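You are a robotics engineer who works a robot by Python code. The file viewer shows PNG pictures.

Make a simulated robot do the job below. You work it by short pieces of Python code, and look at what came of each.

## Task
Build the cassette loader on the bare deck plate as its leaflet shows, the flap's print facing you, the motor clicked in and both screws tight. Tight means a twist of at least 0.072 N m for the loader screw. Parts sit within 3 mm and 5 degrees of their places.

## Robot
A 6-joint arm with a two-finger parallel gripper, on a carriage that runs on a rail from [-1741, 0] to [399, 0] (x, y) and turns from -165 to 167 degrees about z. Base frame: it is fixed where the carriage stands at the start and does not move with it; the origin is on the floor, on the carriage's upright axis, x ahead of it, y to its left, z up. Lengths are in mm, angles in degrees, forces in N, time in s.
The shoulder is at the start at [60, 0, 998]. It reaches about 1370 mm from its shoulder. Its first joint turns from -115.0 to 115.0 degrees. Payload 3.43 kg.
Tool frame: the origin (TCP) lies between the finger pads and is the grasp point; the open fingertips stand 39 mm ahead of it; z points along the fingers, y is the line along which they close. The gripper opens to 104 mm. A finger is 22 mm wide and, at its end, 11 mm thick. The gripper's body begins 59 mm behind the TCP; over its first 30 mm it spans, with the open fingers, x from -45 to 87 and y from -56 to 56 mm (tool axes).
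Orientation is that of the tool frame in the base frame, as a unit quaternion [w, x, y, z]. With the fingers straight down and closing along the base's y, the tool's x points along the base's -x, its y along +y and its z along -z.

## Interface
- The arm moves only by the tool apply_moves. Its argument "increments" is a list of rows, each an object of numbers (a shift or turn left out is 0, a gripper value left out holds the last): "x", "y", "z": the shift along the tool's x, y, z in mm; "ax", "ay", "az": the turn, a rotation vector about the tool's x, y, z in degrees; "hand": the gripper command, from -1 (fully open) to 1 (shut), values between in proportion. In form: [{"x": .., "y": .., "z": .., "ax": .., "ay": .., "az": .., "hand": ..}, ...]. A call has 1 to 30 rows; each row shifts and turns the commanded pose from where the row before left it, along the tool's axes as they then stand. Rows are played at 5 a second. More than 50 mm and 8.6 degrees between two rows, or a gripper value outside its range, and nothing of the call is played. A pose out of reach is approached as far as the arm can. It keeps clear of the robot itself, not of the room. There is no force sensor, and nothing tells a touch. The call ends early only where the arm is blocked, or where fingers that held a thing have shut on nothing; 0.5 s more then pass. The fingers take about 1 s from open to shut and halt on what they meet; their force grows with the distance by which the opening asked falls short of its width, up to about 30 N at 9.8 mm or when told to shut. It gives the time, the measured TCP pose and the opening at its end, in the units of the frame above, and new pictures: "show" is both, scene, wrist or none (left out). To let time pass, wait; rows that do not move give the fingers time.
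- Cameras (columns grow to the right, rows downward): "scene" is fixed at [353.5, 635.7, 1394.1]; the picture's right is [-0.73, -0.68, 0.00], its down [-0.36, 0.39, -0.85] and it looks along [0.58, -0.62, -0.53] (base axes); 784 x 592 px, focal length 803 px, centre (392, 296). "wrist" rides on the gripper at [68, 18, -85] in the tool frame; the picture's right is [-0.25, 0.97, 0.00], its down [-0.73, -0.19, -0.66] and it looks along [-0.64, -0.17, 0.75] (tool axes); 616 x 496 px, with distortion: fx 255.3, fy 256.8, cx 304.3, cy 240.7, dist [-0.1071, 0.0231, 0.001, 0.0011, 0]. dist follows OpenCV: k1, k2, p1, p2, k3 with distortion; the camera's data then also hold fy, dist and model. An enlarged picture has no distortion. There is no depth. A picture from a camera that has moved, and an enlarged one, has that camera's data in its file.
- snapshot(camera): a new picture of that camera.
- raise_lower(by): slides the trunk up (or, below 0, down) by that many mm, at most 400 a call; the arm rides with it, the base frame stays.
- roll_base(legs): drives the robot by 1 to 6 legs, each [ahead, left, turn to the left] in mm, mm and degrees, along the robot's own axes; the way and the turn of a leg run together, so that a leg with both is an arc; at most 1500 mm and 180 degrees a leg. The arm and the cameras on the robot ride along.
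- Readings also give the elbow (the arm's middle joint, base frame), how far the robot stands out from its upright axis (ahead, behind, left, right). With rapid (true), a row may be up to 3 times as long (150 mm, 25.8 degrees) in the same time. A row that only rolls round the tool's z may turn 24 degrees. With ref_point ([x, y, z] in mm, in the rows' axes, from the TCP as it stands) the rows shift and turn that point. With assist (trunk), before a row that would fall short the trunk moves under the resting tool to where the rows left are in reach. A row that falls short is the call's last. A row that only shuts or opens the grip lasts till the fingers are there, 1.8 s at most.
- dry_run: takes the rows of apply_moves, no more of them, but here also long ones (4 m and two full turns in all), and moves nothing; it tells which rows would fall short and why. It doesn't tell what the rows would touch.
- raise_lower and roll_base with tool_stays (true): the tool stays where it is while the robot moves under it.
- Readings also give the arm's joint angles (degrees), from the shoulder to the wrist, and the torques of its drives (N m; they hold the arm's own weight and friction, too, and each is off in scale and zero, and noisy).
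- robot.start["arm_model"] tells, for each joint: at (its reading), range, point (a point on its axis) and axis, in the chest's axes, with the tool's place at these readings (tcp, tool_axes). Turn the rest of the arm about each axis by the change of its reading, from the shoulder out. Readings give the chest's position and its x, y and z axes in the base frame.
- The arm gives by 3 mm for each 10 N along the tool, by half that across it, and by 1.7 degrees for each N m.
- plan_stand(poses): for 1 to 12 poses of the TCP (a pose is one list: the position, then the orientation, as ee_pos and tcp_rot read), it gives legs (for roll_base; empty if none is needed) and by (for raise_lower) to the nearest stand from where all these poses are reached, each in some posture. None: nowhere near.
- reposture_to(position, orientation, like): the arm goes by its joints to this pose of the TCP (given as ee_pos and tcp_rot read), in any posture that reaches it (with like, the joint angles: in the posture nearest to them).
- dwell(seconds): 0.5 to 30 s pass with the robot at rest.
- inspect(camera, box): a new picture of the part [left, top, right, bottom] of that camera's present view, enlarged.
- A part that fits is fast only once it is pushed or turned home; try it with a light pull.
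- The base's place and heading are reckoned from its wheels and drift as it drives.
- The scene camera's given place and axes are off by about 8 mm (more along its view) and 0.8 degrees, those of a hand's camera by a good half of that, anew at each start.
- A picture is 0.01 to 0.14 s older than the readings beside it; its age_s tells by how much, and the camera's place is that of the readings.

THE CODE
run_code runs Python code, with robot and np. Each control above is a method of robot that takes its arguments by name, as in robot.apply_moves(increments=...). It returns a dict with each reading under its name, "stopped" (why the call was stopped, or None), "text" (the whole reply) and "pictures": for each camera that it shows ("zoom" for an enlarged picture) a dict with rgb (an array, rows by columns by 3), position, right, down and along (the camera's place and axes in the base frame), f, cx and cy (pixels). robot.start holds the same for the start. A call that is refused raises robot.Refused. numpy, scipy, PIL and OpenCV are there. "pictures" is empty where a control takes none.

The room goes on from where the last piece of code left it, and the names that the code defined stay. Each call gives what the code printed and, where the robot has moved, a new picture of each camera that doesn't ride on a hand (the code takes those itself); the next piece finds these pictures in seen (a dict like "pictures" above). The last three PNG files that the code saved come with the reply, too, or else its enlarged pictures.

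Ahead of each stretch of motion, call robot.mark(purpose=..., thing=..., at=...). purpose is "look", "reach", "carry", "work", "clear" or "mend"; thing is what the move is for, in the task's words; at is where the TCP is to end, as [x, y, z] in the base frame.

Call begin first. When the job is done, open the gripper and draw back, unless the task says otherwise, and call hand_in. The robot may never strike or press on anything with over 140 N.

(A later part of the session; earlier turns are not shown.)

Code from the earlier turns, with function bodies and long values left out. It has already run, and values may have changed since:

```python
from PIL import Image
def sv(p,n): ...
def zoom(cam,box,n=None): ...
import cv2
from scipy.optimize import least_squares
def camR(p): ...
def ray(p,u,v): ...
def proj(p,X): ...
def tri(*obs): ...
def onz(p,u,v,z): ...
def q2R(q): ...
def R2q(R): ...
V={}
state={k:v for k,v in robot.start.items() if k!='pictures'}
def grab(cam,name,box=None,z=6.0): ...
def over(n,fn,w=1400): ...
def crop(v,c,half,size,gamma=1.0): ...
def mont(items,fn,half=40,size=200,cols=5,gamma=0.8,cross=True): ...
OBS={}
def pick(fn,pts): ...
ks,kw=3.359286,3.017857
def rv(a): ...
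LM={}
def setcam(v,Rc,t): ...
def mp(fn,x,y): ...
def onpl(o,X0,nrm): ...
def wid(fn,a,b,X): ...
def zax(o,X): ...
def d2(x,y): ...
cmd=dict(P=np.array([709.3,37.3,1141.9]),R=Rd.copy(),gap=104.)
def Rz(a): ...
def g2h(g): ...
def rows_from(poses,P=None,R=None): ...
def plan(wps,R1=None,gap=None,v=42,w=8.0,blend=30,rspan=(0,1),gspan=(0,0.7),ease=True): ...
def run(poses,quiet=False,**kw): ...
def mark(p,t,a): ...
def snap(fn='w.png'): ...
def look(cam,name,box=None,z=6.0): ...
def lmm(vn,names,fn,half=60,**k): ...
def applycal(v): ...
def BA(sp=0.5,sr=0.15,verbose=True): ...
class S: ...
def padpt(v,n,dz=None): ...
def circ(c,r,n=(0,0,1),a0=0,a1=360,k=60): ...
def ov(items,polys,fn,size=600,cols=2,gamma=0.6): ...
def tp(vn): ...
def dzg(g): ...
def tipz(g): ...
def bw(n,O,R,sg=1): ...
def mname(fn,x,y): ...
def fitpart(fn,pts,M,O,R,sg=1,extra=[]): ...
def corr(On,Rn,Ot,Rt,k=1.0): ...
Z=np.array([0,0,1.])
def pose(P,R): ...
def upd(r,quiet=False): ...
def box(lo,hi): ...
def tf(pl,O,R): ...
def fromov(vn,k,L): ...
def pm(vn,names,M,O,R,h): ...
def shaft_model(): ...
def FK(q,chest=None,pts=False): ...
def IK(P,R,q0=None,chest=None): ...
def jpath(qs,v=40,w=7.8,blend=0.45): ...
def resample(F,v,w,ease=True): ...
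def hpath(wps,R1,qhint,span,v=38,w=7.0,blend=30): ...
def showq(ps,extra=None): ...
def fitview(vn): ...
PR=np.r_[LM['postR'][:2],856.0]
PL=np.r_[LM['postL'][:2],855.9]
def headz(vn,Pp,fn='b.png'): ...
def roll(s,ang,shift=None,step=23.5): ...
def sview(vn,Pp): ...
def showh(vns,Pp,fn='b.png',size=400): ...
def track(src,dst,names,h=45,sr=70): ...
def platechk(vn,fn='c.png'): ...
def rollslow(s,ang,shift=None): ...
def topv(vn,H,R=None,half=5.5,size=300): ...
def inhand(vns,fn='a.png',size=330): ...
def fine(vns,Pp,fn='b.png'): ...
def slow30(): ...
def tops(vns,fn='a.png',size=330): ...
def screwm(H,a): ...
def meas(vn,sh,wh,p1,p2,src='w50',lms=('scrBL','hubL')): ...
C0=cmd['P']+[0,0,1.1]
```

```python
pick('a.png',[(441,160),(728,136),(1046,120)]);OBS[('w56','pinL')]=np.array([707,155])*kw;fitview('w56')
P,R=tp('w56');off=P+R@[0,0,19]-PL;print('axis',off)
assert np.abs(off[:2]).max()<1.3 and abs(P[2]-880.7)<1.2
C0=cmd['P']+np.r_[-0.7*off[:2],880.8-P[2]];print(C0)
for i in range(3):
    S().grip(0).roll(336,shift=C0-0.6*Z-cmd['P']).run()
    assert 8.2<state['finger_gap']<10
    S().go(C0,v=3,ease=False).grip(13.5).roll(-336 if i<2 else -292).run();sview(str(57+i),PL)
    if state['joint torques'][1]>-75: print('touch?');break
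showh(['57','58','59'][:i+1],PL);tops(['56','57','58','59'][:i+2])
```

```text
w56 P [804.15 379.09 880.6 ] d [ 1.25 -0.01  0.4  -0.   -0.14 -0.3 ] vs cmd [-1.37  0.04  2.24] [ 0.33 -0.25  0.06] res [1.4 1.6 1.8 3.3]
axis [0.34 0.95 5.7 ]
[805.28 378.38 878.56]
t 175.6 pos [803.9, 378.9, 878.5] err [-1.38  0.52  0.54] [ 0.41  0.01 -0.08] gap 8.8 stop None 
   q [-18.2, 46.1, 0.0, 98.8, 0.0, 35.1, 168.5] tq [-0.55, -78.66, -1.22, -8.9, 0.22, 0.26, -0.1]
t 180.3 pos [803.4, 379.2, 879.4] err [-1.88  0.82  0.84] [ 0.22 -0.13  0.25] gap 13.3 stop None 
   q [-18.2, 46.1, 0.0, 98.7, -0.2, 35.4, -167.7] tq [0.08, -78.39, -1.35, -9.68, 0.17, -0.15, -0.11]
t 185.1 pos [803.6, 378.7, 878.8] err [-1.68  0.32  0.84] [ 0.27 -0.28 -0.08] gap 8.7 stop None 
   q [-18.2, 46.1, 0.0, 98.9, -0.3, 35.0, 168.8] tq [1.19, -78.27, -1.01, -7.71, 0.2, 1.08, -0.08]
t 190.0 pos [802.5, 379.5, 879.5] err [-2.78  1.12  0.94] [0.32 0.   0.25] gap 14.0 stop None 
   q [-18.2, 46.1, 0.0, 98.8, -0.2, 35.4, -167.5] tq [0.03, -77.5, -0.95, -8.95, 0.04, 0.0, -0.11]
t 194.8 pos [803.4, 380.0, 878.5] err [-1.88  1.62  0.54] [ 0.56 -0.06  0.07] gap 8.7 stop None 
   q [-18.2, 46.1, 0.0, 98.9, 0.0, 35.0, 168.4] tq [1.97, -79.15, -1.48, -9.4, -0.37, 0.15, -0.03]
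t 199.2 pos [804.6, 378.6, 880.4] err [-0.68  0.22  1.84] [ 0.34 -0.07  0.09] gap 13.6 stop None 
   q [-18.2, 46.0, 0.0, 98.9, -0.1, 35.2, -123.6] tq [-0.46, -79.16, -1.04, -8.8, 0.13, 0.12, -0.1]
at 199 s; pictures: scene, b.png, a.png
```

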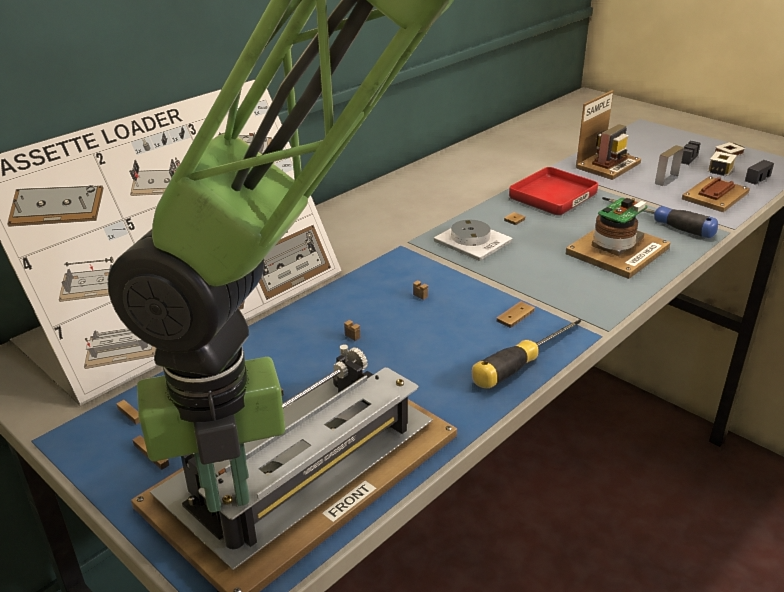

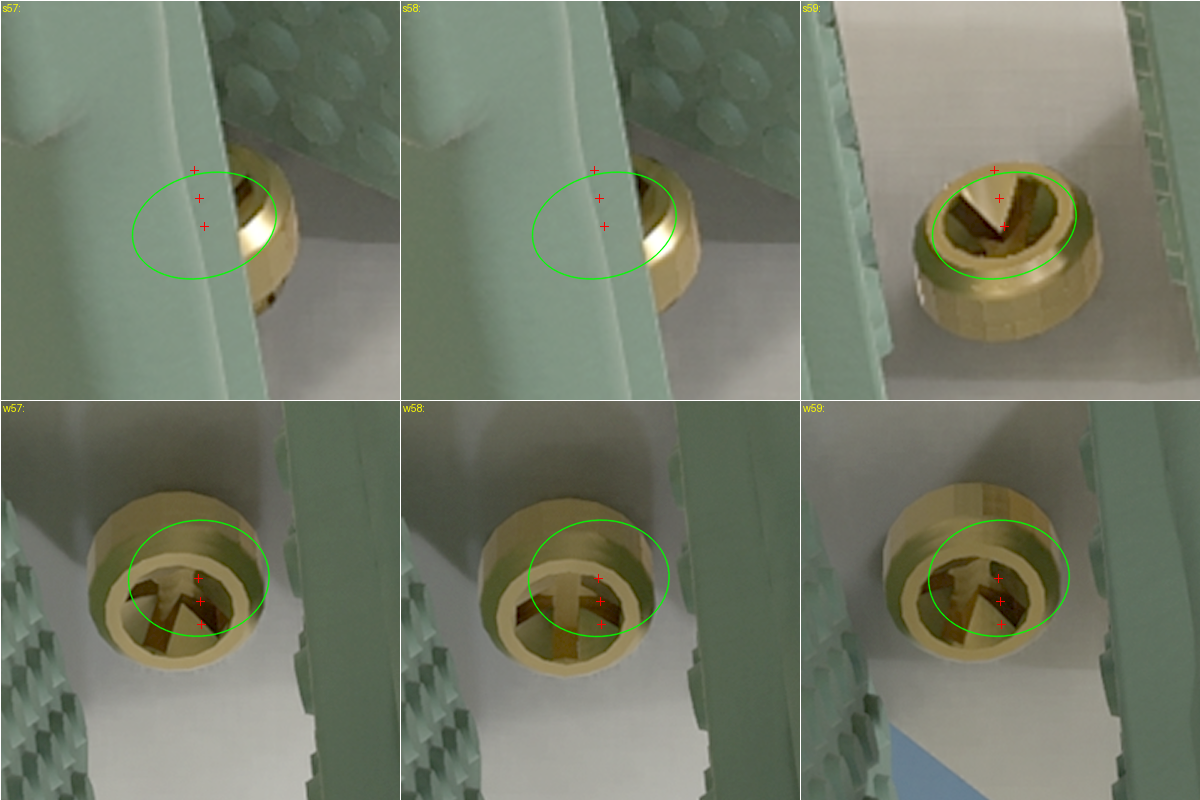

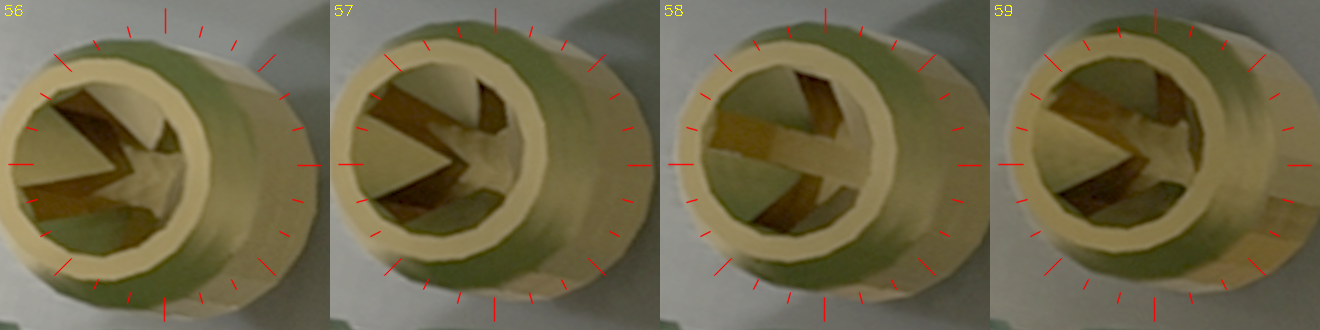

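```python
C0=C0+[-0.3,-0.45,0]
S().go(C0-0.6*Z,v=3,ease=False).grip(0).run();sview('60',PL)
S().rollslow(180,shift=[0,0,-0.3]).run();sview('61',PL)
tops(['59','60','61']);fine(['59','60','61'],PL)
```

```text
t 200.1 pos [803.8, 380.0, 879.4] err [-1.18  2.07  1.44] [ 0.34 -0.07 -0.02] gap 9.0 stop None 
   q [-18.2, 46.0, 0.0, 98.9, -0.1, 35.0, -123.6] tq [1.5, -78.77, -1.49, -8.22, -0.63, 1.38, -0.02]
t 202.9 pos [803.3, 378.8, 879.6] err [-1.68  0.87  1.94] [0.54 0.23 0.2 ] gap 9.0 stop None 
   q [-18.2, 46.1, 0.0, 98.8, 0.3, 35.3, 56.0] tq [3.69, -77.12, -1.72, -10.61, -0.61, -0.36, -0.2]
at 203 s; pictures: scene, a.png, b.png
```

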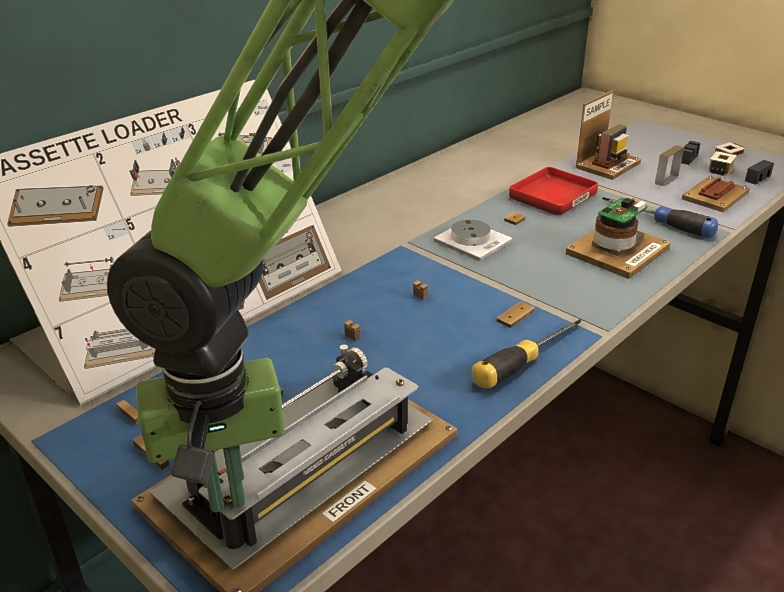

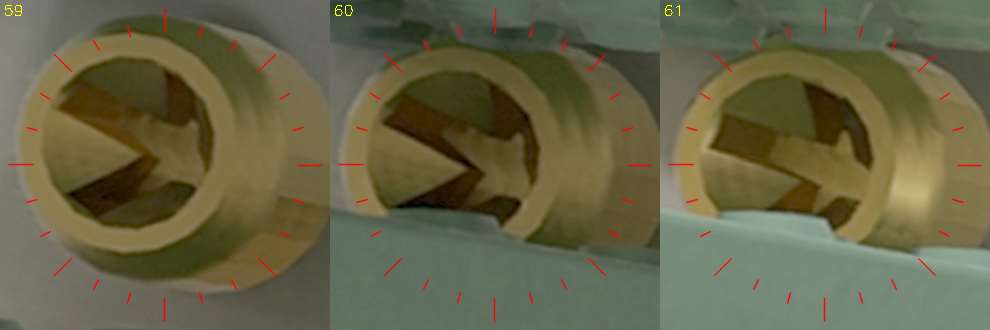

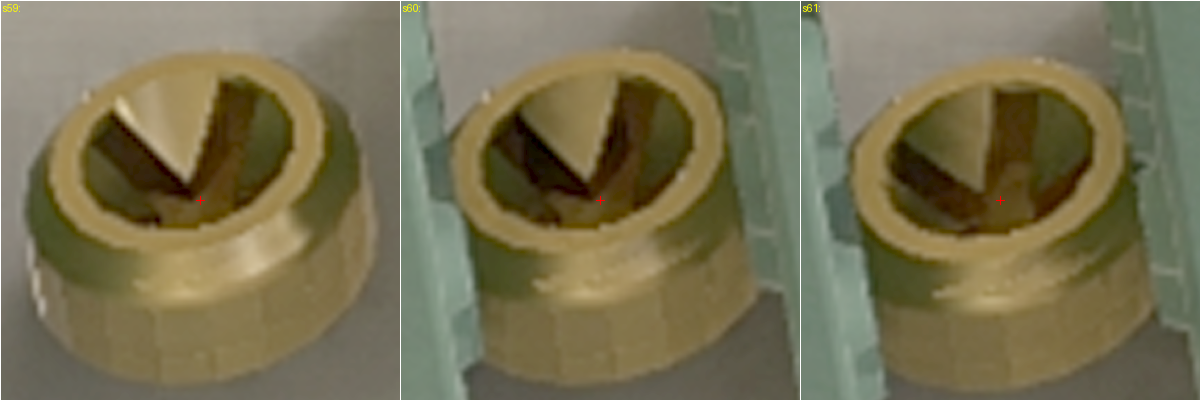

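```python
s=S().add([(cmd['P']+[-0.3,0.4,0],cmd['R']@rv([0,0,8]),None)]).roll(8).roll(7).roll(4).roll(2).roll(1);s.run();sview('62',PL)
tops(['60','61','62'])
# the screwdriver, from pictures already taken
A=np.array([773,-172,789.5]);B=np.array([790,31,801.]);
ov([('w48',A+[0,8,0],14),('s48',A+[0,8,0],14),('w1',A+[0,8,0],14),('w10',A+[0,8,0],14)],[],'b.png',size=450,cols=2,gamma=0.45)
M=np.array([784,-20,800.])
ov([('w0',M,65),('s48',M,65),('w1',M,65),('w8',M,65)],[],'c.png',size=600,cols=2,gamma=0.6)
```

```text
t 204.3 pos [803.5, 378.6, 879.6] err [-1.18  0.27  1.94] [ 0.49 -0.26  0.25] gap 9.0 stop None 
   q [-18.2, 46.0, 0.0, 99.1, 0.0, 34.7, 86.2] tq [1.57, -78.97, -1.61, -8.08, -0.02, 0.92, -0.1]
at 204 s; pictures: scene, a.png, b.png, c.png
```

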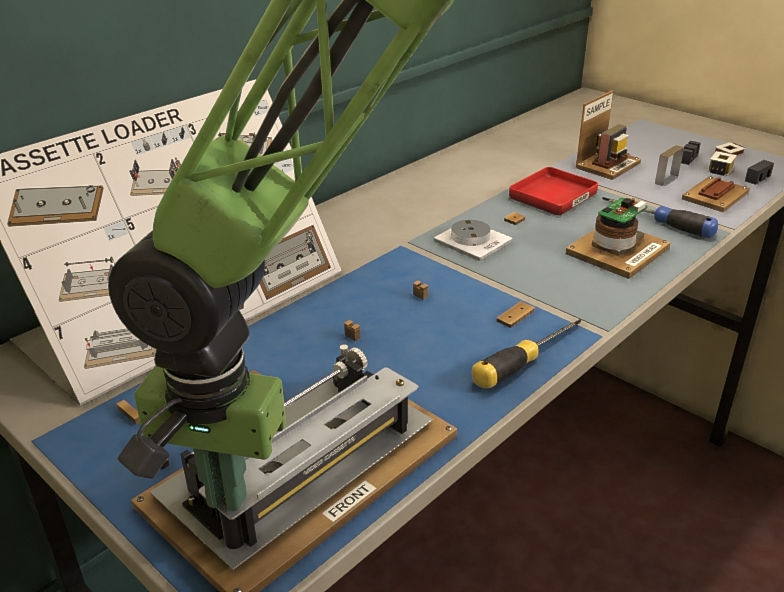

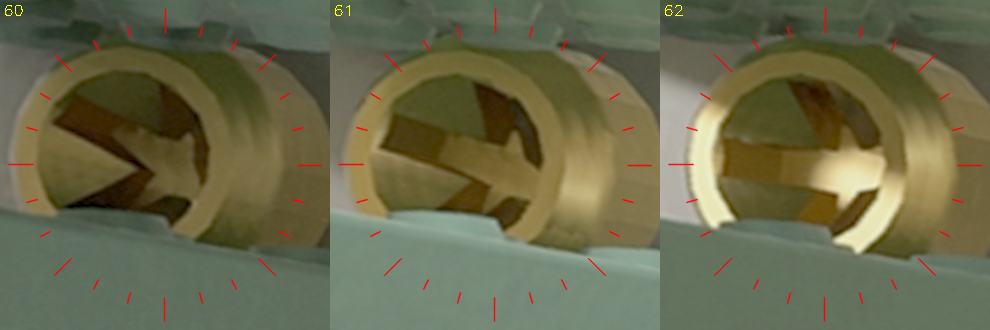

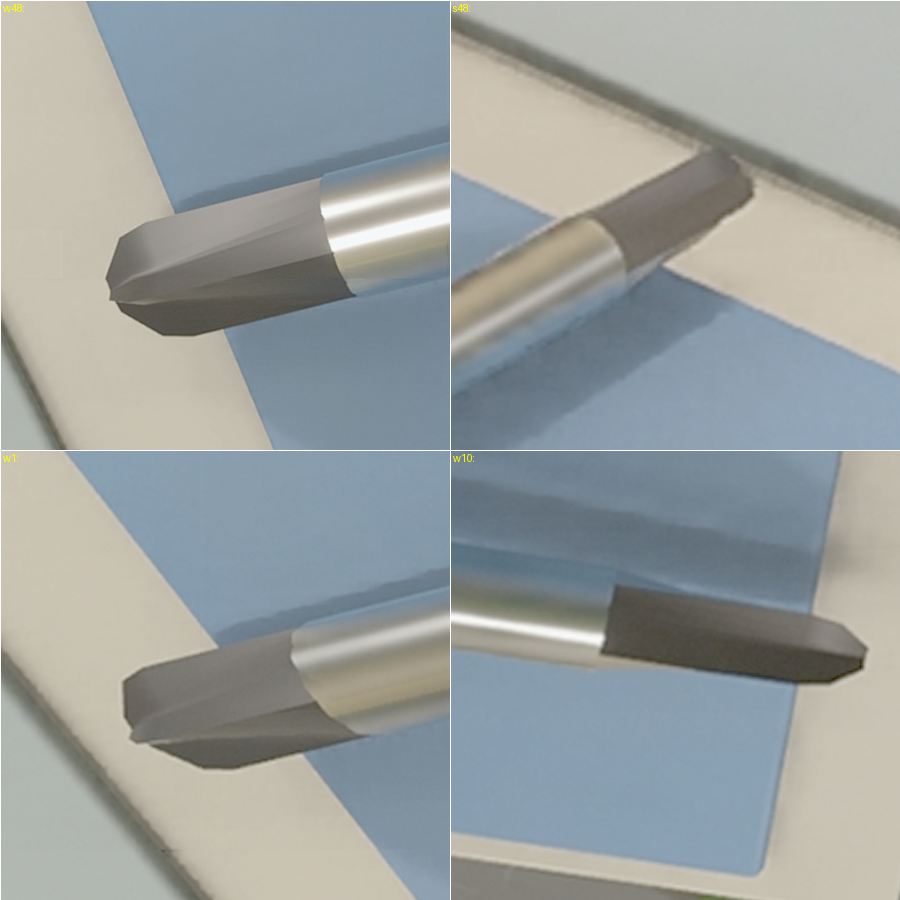

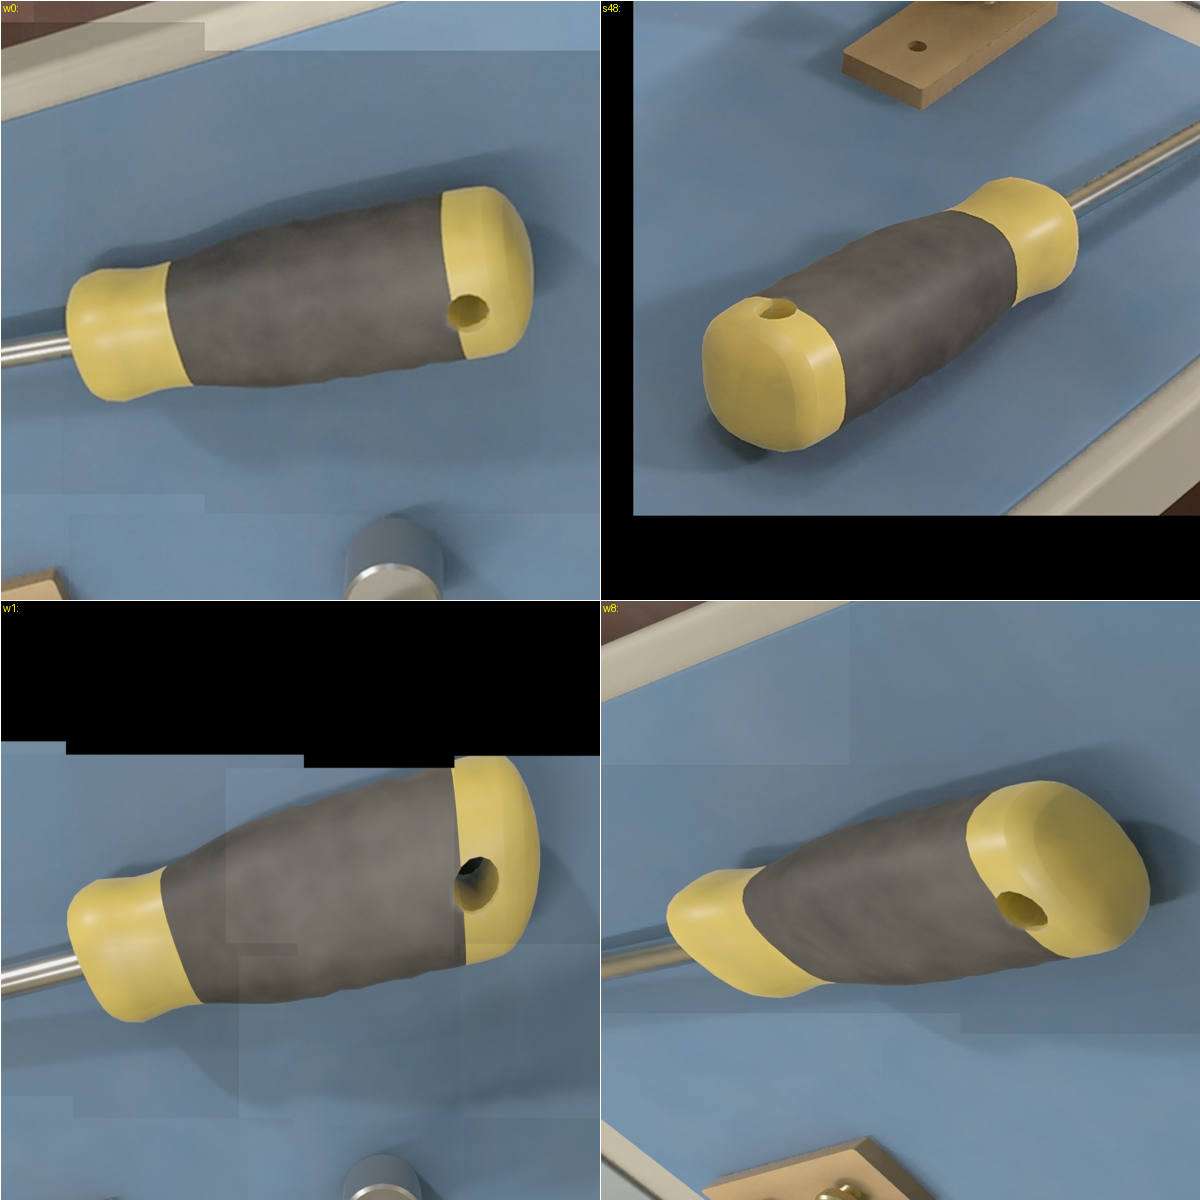

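```python
print('tip',tri(mp('b.png',110,292),mp('b.png',749,170),mp('b.png',133,722)))
print('blk',tri(mp('b.png',338,237),mp('b.png',328,683),mp('b.png',607,252)))
hole,e=tri(mp('c.png',468,311),mp('c.png',778,308),mp('c.png',476,884),mp('c.png',1022,910));print('hole',hole,e)
rays=[ray(*mp('b.png',*p)) for p in[(338,237),(328,683),(607,252),(445,207),(445,654),(455,336)]]+[ray(*mp('c.png',*p)) for p in[(66,347),(5,356),(70,969),(5,983),(1080,200),(1195,135),(665,953),(605,964)]]
def res(x):
    A=np.array([x[0],-160,x[1]]);d=np.array([x[2],1,x[3]]);o=[]
    for p,r in rays:
        n=np.cross(d,r);o.append((A-p)@n/np.linalg.norm(n))
    return o
s=least_squares(res,[774,790,0.08,0.05]);print(s.x,s.fun)
ax=-np.array([s.x[2],1,s.x[3]]);ax/=np.linalg.norm(ax);A=np.array([s.x[0],-160,s.x[1]])
t=tri(mp('b.png',110,292),mp('b.png',749,170),mp('b.png',133,722))[0];TIP=A+ax*((t-A)@ax);print('TIP',TIP,ax,'hole at',(TIP-hole)@ax,hole-(TIP-ax*((TIP-hole)@ax)))
side=np.cross(Z,ax);side/=np.linalg.norm(side);up=np.cross(ax,side);print(side,up)
def sq(s_,r,p=2.8):
    t=np.linspace(0,2*np.pi,60);k=r/(np.abs(np.cos(t))**p+np.abs(np.sin(t))**p)**(1/p);return TIP-ax*s_+np.outer(k*np.cos(t),side)+np.outer(k*np.sin(t),up)
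SD=[np.array([TIP,TIP-ax*205]),sq(110,13.5),sq(127,12.7),sq(155,16.5),sq(172,16.5),sq(189,16.5)]
ov([('w0',M,65),('s48',M,65),('w1',M,65),('w8',M,65)],[SD],'a.png',size=600,cols=2,gamma=0.6)
```

```text
tip (array([ 773.69, -173.19,  788.38]), [0.42, 0.41, 0.35])
blk (array([ 774.93, -157.92,  789.67]), [0.69, 0.18, 0.76])
hole [790.72  15.69 814.2 ] [0.17, 0.31, 0.12, 0.2]
[774.99 788.63   0.08   0.07] [ 0.23 -0.04  0.02  0.08 -0.04 -0.01  0.48  0.25  0.23 -0.14 -0.25  0.14 -0.37 -0.58]
TIP [ 773.96 -173.17  787.72] [-0.08 -0.99 -0.07] hole at 190.95637679778218 [ 1.88 -1.07 13.37]
[ 1.   -0.08  0.  ] [-0.01 -0.07  1.  ]
at 204 s; pictures: a.png
```

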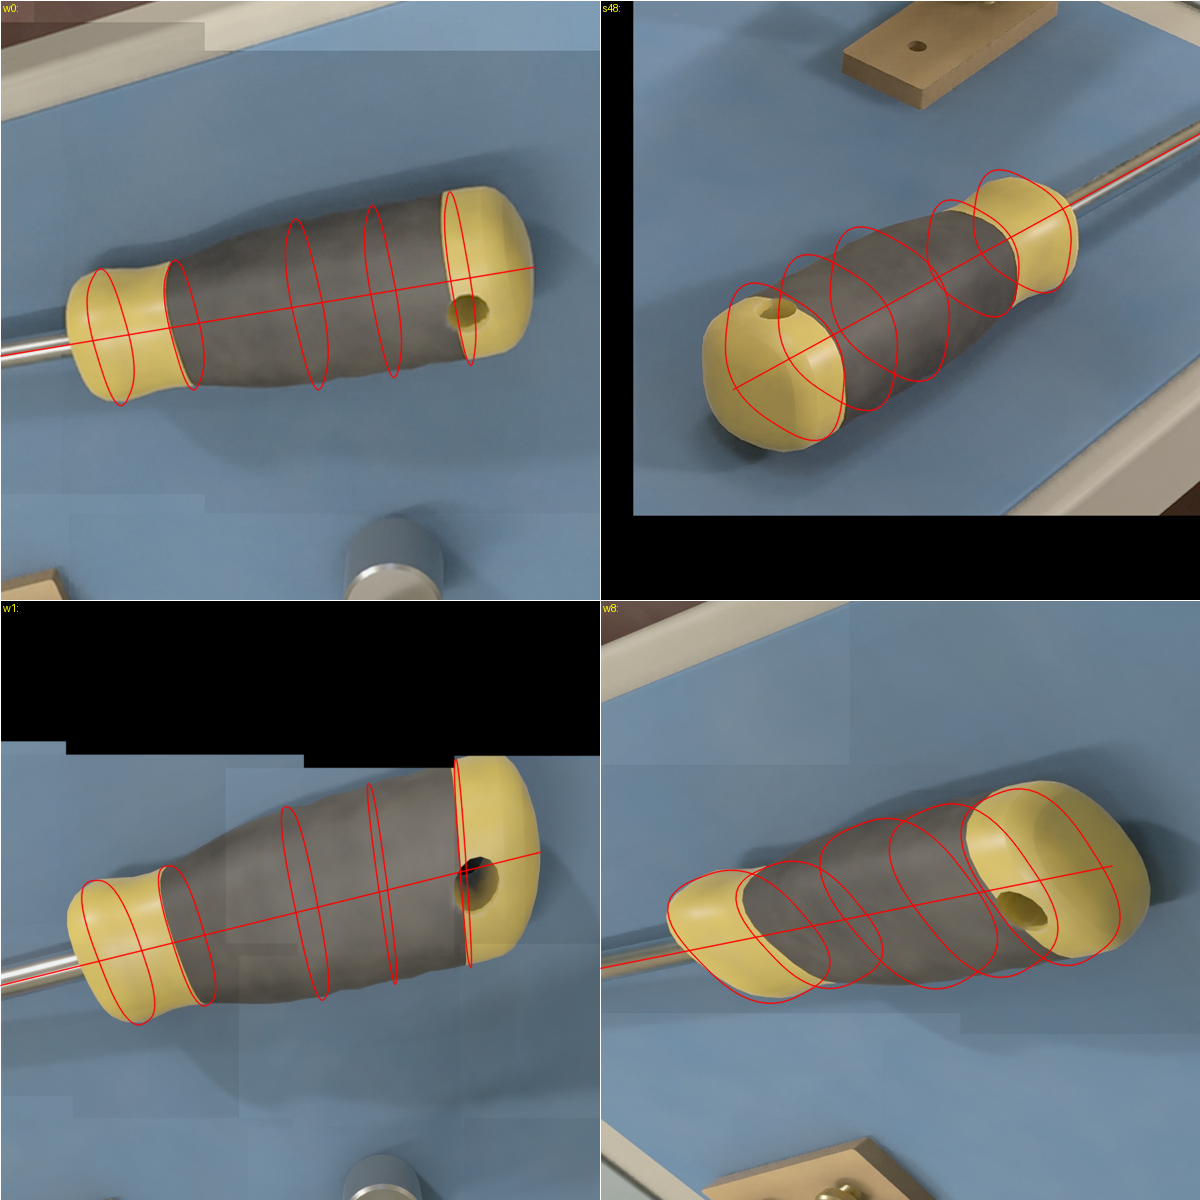

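```python
be=np.radians(70)
zt=np.cos(be)*ax-np.sin(be)*up;xt=-np.sin(be)*ax-np.cos(be)*up;RS=np.array([xt,np.cross(zt,xt),zt]).T
GS=TIP-160*ax-18*zt;print(GS,RS.T)
qS=IK(GS,RS,[10,45,0,110,0,25,85])[0];print('pick',qS)
tipT=RS.T@(TIP-GS);axT=RS.T@ax;print(tipT,axT)
def Rdrive(phi,axT):
    a=np.array(axT);e=np.array([0,0,1.]);e=e-a*(e@a);e/=np.linalg.norm(e)
    Bt=np.array([a,e,np.cross(a,e)]).T;h=np.array([np.cos(np.radians(phi)),np.sin(np.radians(phi)),0]);Bw=np.array([-Z,h,np.cross(-Z,h)]).T
    return Bw@Bt.T
for Pp,phis in((PR,(151,135,120,106,90,75,61,45,30,20,10,0)),(PL,(130,118,100,85,73,60,45))):
    q=[0,40,0,100,80,80,0]
    for phi in phis:
        R=Rdrive(phi,axT);P=Pp+2*Z-R@tipT;q,e=IK(P,R,q);print(phi,P,q,round(e,2))
```

```text
[786.81  -9.07 816.01] [[ 0.08  0.96 -0.28]
 [ 1.   -0.08  0.  ]
 [-0.02 -0.28 -0.96]]
pick [  5.    46.61   0.   113.52 -37.17  26.97 132.11]
[-150.35    0.     72.72] [-0.94 -0.    0.34]
151 [ 818.31  142.56 1024.16] [  6.02  52.21   0.    81.97  31.19 109.73  23.27] 0.0
135 [ 815.47  138.8  1024.16] [  9.03  49.79   0.    88.3   41.95 101.25  28.36] 0.0
120 [ 811.97  136.11 1024.16] [11.39 47.16  0.   95.29 51.97 92.39 30.71] 0.0
106 [ 808.18  134.5  1024.16] [ 13.06  44.57   0.   102.36  62.06  83.99  30.85] 0.0
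90 [ 803.51  133.85 1024.16] [ 14.09  41.66   0.   110.67  75.42  75.01  28.55] 0.0
75 [ 799.14  134.42 1024.16] [ 13.95  39.16   0.   118.28  90.58  68.03  24.09] 0.0
61 [ 795.31  135.97 1024.16] [ 12.61  37.16   0.   124.83 107.37  63.49  18.29] 0.0
45 [ 791.55  138.8  1024.16] [  9.42  35.43   0.   131.13 129.25  61.06  11.04] 0.0
30 [ 788.86  142.31 1024.16] [  4.83  34.41   0.   135.3  151.25  60.89   5.25] 0.0
20 [ 787.62  144.98 1024.16] [  1.09  34.06   0.   136.87 166.23  61.18   2.29] 0.0
10 [ 786.86  147.83 1024.16] [ -2.92  33.95   0.   137.34 181.27  61.31  -0.2 ] 0.0
0 [ 786.6   150.76 1024.16] [ -6.9   34.1    0.   136.68 196.31  61.13  -2.73] 0.0
130 [ 814.73  365.14 1024.06] [-4.63 50.36  0.   86.79 56.85 92.31 37.28] 0.0
118 [ 811.8   363.16 1024.06] [-3.54 47.78  0.   93.63 65.14 84.03 37.02] 0.0
100 [ 806.79  361.44 1024.06] [ -2.92  44.08   0.   103.74  80.01  72.55  33.91] 0.0
85 [ 802.38  361.25 1024.06] [ -3.59  41.36   0.   111.59  95.54  64.63  28.79] 0.0
73 [ 798.91  361.92 1024.06] [ -5.04  39.51   0.   117.18 110.32  59.89  23.25] 0.0
60 [ 795.4   363.45 1024.06] [ -7.62  37.94   0.   122.23 128.41  56.6   16.43] 0.0
45 [ 791.89  366.14 1024.06] [-11.79  36.73   0.   126.34 151.03  54.89   8.63] 0.0
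at 204 s; pictures: none, as the robot has not moved
```

```python
mark('clear','screw',cmd['P']+30*Z)
S().go(cmd['P']+0.9*Z,v=3,ease=False).grip(14).run(quiet=True)
mark('reach','screwdriver',GS)
S().go([*cmd['P'][:2],918],[795,110,918],GS-75*zt,GS,R1=RS,rspan=(0.1,0.85),blend=18,v=38,gap=48,gspan=(0.25,0.6)).dry().run()
look('wrist','w63',[130,60,480,345]);over('w63','a.png',1000)
look('scene','s63',[170,330,590,560]);over('s63','b.png')
def cross(vn,fn='c.png',hs=(4.25,4.45)):
    ims=[]
    for Pp,h in zip((PR,PL),hs):
        size=450;im=topv(vn,Pp+h*Z,size=size).copy()
        for a in range(0,360,15):
            c,s=np.cos(np.radians(a)),-np.sin(np.radians(a));m=size/2;k=(.8 if a%45==0 else .7);cv2.line(im,(int(m+c*m*.56),int(m+s*m*.56)),(int(m+c*m*k),int(m+s*m*k)),(255,0,0),1,cv2.LINE_AA)
        ims.append(im)
    Image.fromarray(np.hstack(ims)).save(fn)
cross('s63')
```

```text
15 rows; every row is in reach
t 208.4 pos [785.3, -7.5, 814.7] err [-1.51  1.57 -1.31] [ 0.19 -0.05  0.14] gap 47.8 stop None 
   q [5.0, 46.5, 0.0, 113.8, -37.1, 26.6, 131.8] tq [-0.39, -72.14, -1.2, -6.15, -0.19, 0.27, -0.14]
w63 (1872, 2337, 3) scale 2.337
s63 (1380, 2520, 3) scale 1.7999999999999998
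at 208 s; pictures: scene, a.png, b.png, c.png
```

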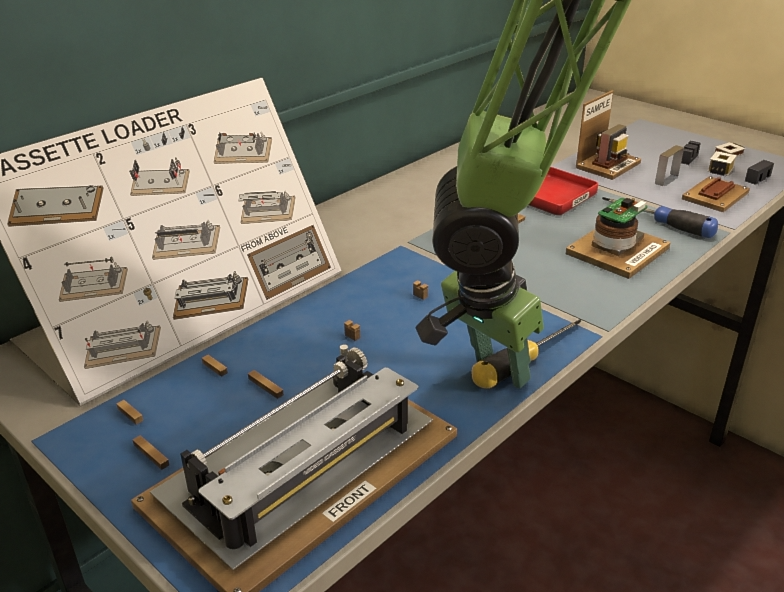

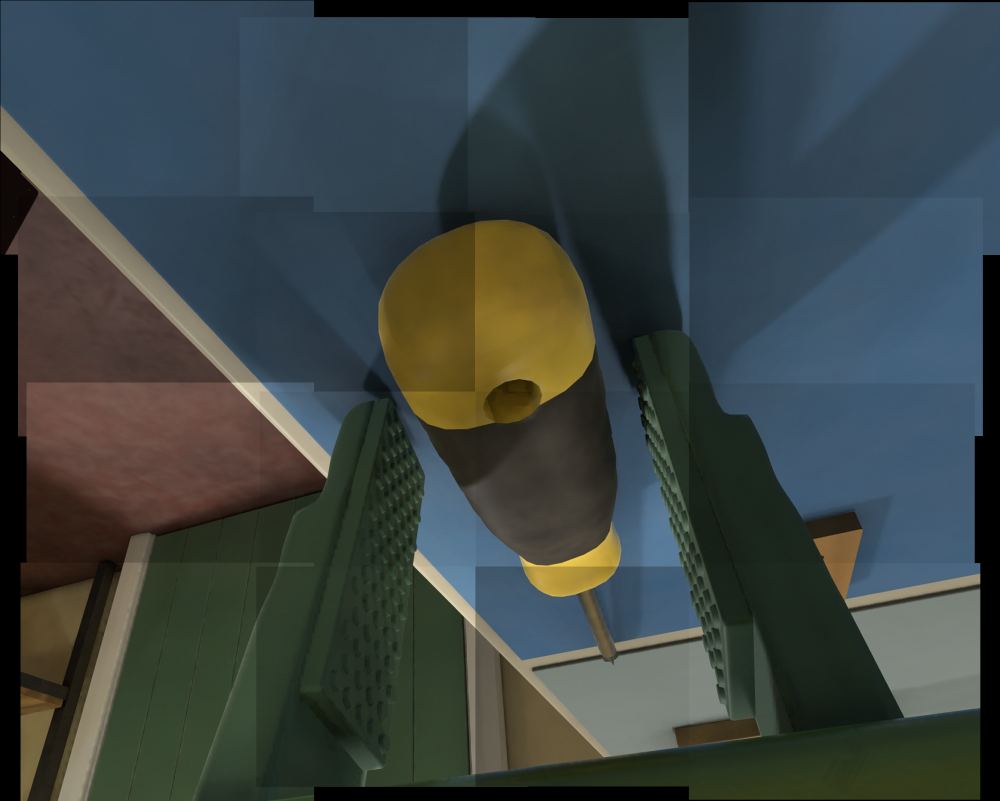

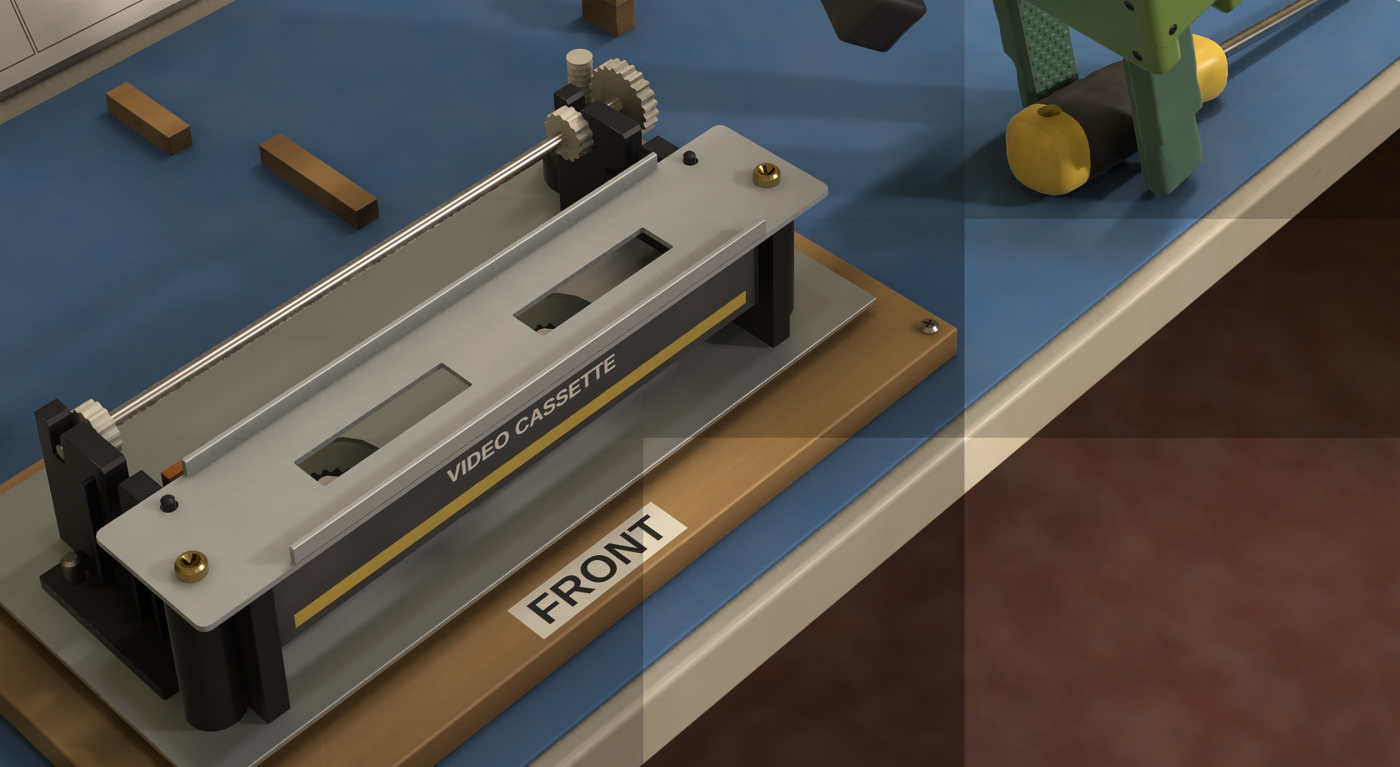

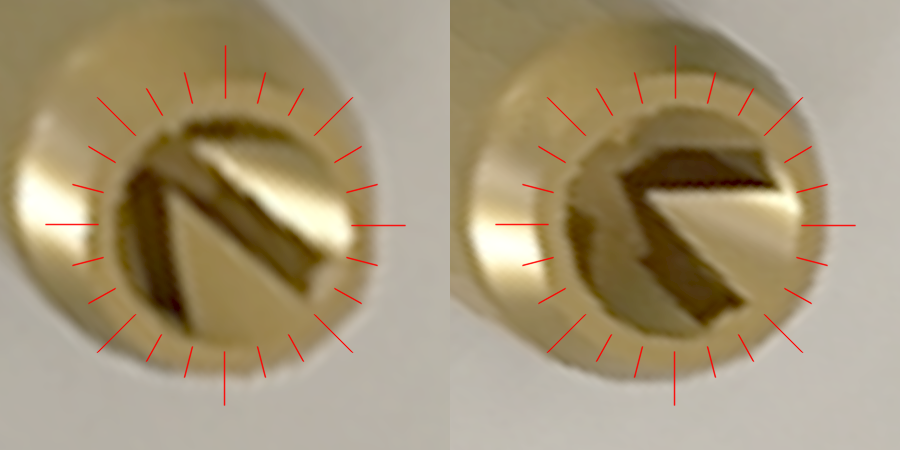

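```python
S().grip(0).run()
look('wrist','w64',[200,120,420,345]);look('scene','s64',[460,305,590,400])
ov([('w63',TIP,12),('w64',TIP,12),('s64',TIP,12),('w63',hole,25),('w64',hole,25),('s64',hole,25)],[[[TIP],[hole]]],'a.png',size=420,cols=3,gamma=0.5)
for phi in(153,145,63,25):
    R=Rdrive(phi,axT);P=PR+10*Z-R@tipT;R9=Rdrive(90,axT)
    print(phi,robot.dry_run(increments=rows_from([(cmd['P']+100*Z,cmd['R'],None),(PR+30*Z-R9@tipT,R9,None),(P,R,None)]))['text'])
```

```text
t 209.1 pos [785.0, -8.1, 814.8] err [-1.81  0.97 -1.21] [ 0.2  -0.03  0.23] gap 33.6 stop None 
   q [5.0, 46.6, 0.0, 113.8, -37.1, 26.5, 131.9] tq [0.67, -74.99, -0.55, -6.09, -0.14, 0.26, -0.08]
153 every row is in reach
145 every row is in reach
63 every row is in reach
25 every row is in reach
at 209 s; pictures: scene, a.png
```

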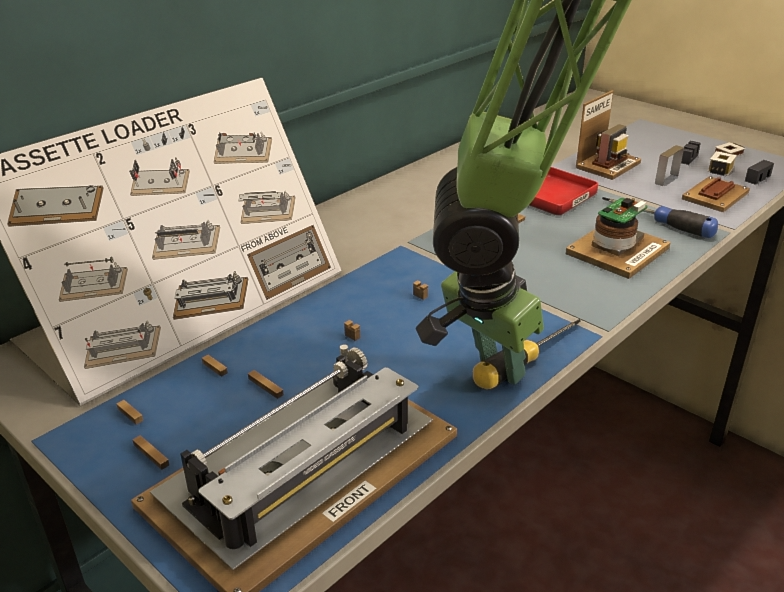

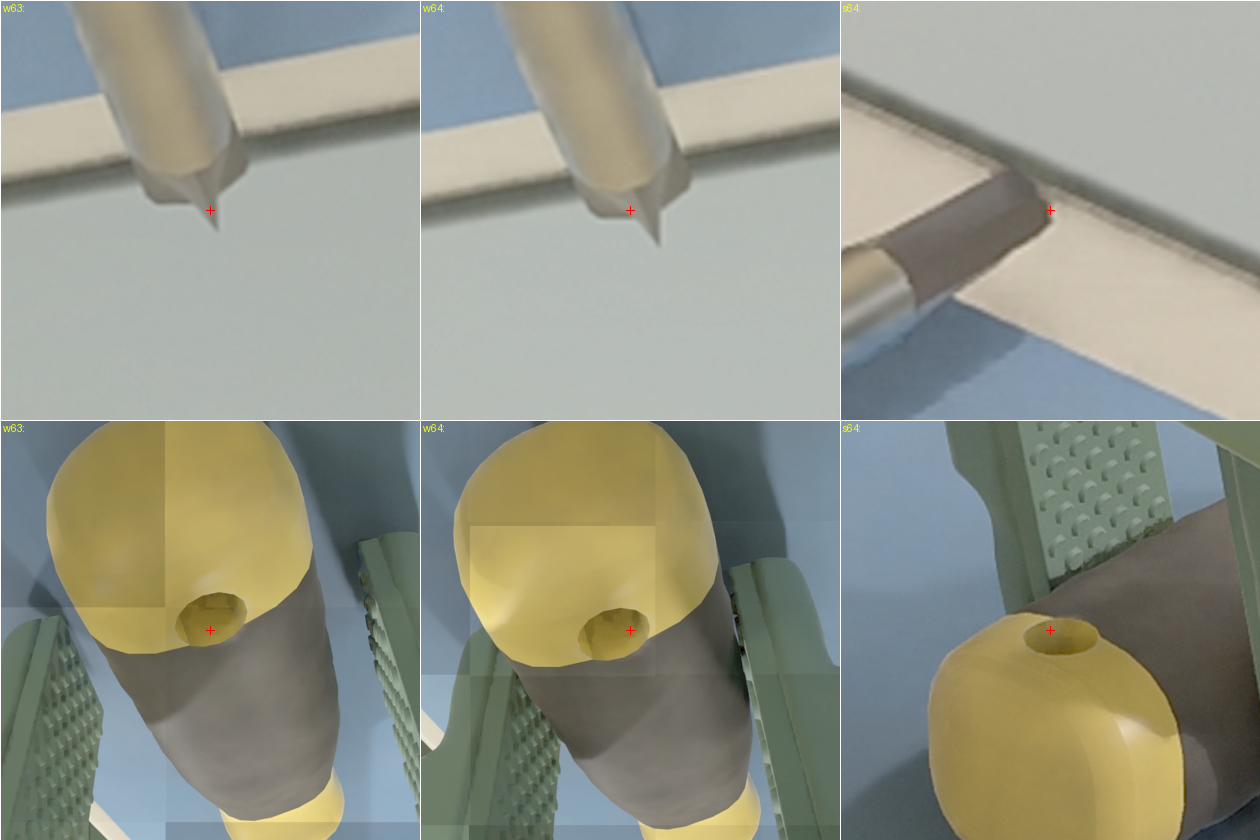

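```python
R=Rdrive(145.5,axT);Hh=PR+(4.2+12)*Z-R@tipT
s=S().go(cmd['P']+[0,0,150],Hh+[0,-20,22],Hh,R1=R,rspan=(0.1,0.88),blend=60,v=34,w=7.5)
showq(s.p,lambda p:p[0]+p[1]@tipT);s.dry()
```

```text
[786.81  -9.07 828.55] z [-0.02 -0.28 -0.96] x [ 0.08  0.96 -0.28] [  5.    45.66   0.   113.44 -35.99  27.81 130.78] 0.0 [ 773.96 -173.17  800.26]
[786.81  -9.07 851.45] z [-0.03 -0.26 -0.96] x [ 0.06  0.96 -0.26] [  5.24  43.9    0.   113.12 -32.14  29.21 125.97] 0.0 [ 775.23 -172.83  820.75]
[786.81  -9.07 869.52] z [-0.06 -0.17 -0.98] x [-0.    0.99 -0.17] [  6.84  42.54   0.   111.96 -18.91  30.59 108.24] 0.0 [ 783.   -169.42  822.98]
[786.81  -9.07 887.58] z [-0.1  -0.07 -0.99] x [-0.07  1.   -0.07] [  8.4   41.51   0.   110.49  -7.47  33.97  92.57] 0.0 [ 789.76 -164.01  825.31]
[786.81  -9.07 905.65] z [-0.15  0.02 -0.99] x [-0.13  0.99  0.04] [  9.89  40.8    0.   108.75   1.39  38.86  79.74] 0.0 [ 795.39 -156.67  827.97]
[787.07  -7.95 923.67] z [-0.2   0.11 -0.97] x [-0.18  0.97  0.14] [ 11.18  40.41   0.   106.78   7.94  44.77  69.57] 0.0 [ 800.08 -146.4   831.18]
[787.93  -4.31 941.34] z [-0.25  0.19 -0.95] x [-0.23  0.94  0.25] [ 12.17  40.34   0.   104.59  12.8   51.28  61.53] 0.0 [ 804.08 -131.95  834.84]
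[789.45   2.14 958.12] z [-0.31  0.27 -0.91] x [-0.27  0.9   0.35] [ 12.81  40.6    0.   102.26  16.53  58.06  55.05] 0.0 [ 807.41 -113.19  838.66]
[791.61  11.32 973.5 ] z [-0.37  0.34 -0.87] x [-0.3   0.84  0.45] [13.12 41.16  0.   99.86 19.56 64.89 49.69] 0.0 [810.03 -90.4  842.33]
[794.32  22.87 987.1 ] z [-0.43  0.4  -0.81] x [-0.33  0.77  0.55] [13.12 42.01  0.   97.46 22.16 71.61 45.1 ] 0.0 [811.84 -64.15 845.63]
[797.48  36.27 998.77] z [-0.49  0.45 -0.75] x [-0.34  0.69  0.64] [12.85 43.11  0.   95.07 24.47 78.16 41.05] 0.0 [812.74 -35.19 848.59]
[ 800.85   50.61 1009.24] z [-0.55  0.49 -0.68] x [-0.35  0.6   0.72] [12.38 44.38  0.   92.74 26.56 84.58 37.39] 0.0 [812.54  -4.69 852.08]
[ 804.23   64.99 1019.65] z [-0.61  0.52 -0.6 ] x [-0.34  0.51  0.79] [11.77 45.72  0.   90.44 28.47 90.93 34.  ] 0.0 [811.09  26.21 857.34]
[ 807.61   79.4  1030.01] z [-0.67  0.53 -0.51] x [-0.33  0.4   0.85] [11.02 47.1   0.   88.19 30.23 97.19 30.82] 0.0 [808.45  57.24 864.48]
[ 810.98   94.18 1039.83] z [-0.73  0.54 -0.43] x [-0.31  0.3   0.9 ] [ 10.12  48.52   0.    86.03  31.9  103.31  27.78] 0.0 [804.71  88.48 873.03]
[ 814.42  110.38 1048.73] z [-0.77  0.53 -0.34] x [-0.28  0.19  0.94] [  9.01  49.91   0.    84.    33.52 109.    25.05] 0.0 [800.48 119.96 882.57]
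[ 817.45  132.75 1047.63] z [-0.77  0.53 -0.34] x [-0.28  0.19  0.94] [  7.62  50.17   0.    83.51  34.81 108.62  26.06] 0.0 [803.51 142.33 881.48]
[ 817.45  141.18 1038.36] z [-0.77  0.53 -0.34] x [-0.28  0.19  0.94] [  7.1   50.68   0.    83.69  35.15 107.85  25.97] 0.0 [803.51 150.76 872.2 ]
18 rows; every row is in reach
at 209 s; pictures: scene
```

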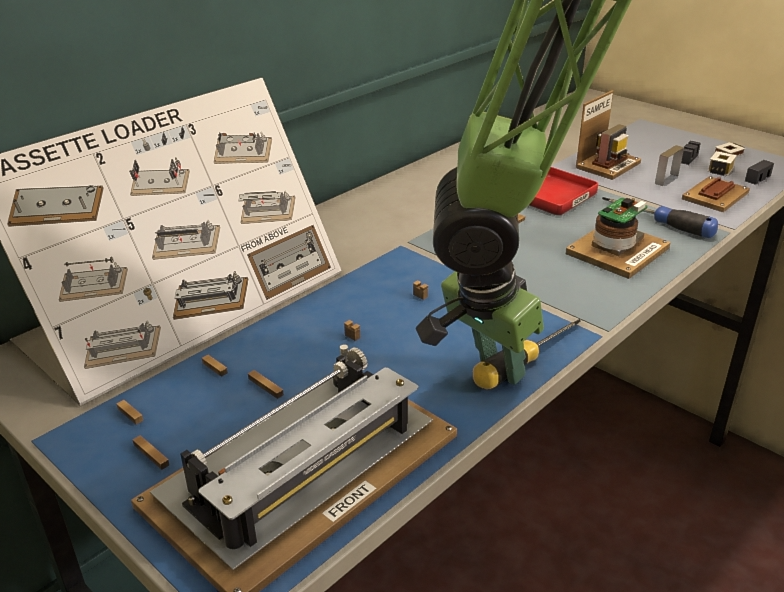

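```python
mark('carry','screwdriver',Hh-15*Z)
s.run()
look('wrist','w65',[230,120,420,345]);over('w65','a.png',900);look('scene','s65',[350,190,470,410]);over('s65','b.png',600)
ov([('w65',PR+8*Z,25),('s65',PR+14*Z,20)],[[[PR+4.2*Z]]],'c.png',gamma=0.55)
```

```text
t 213.2 pos [814.3, 141.6, 1037.4] err [-3.15  0.42 -0.96] [ 0.29  0.12 -0.05] gap 33.6 stop None 
   q [7.2, 50.5, 0.0, 84.3, 35.3, 107.7, 25.6] tq [0.12, -84.39, -1.14, -9.02, 1.15, 1.71, -0.25]
w65 (1401, 1189, 3) scale 1.3211111111111111
s65 (1320, 784, 3) scale 1.3066666666666666
at 213 s; pictures: scene, a.png, b.png, c.png
```

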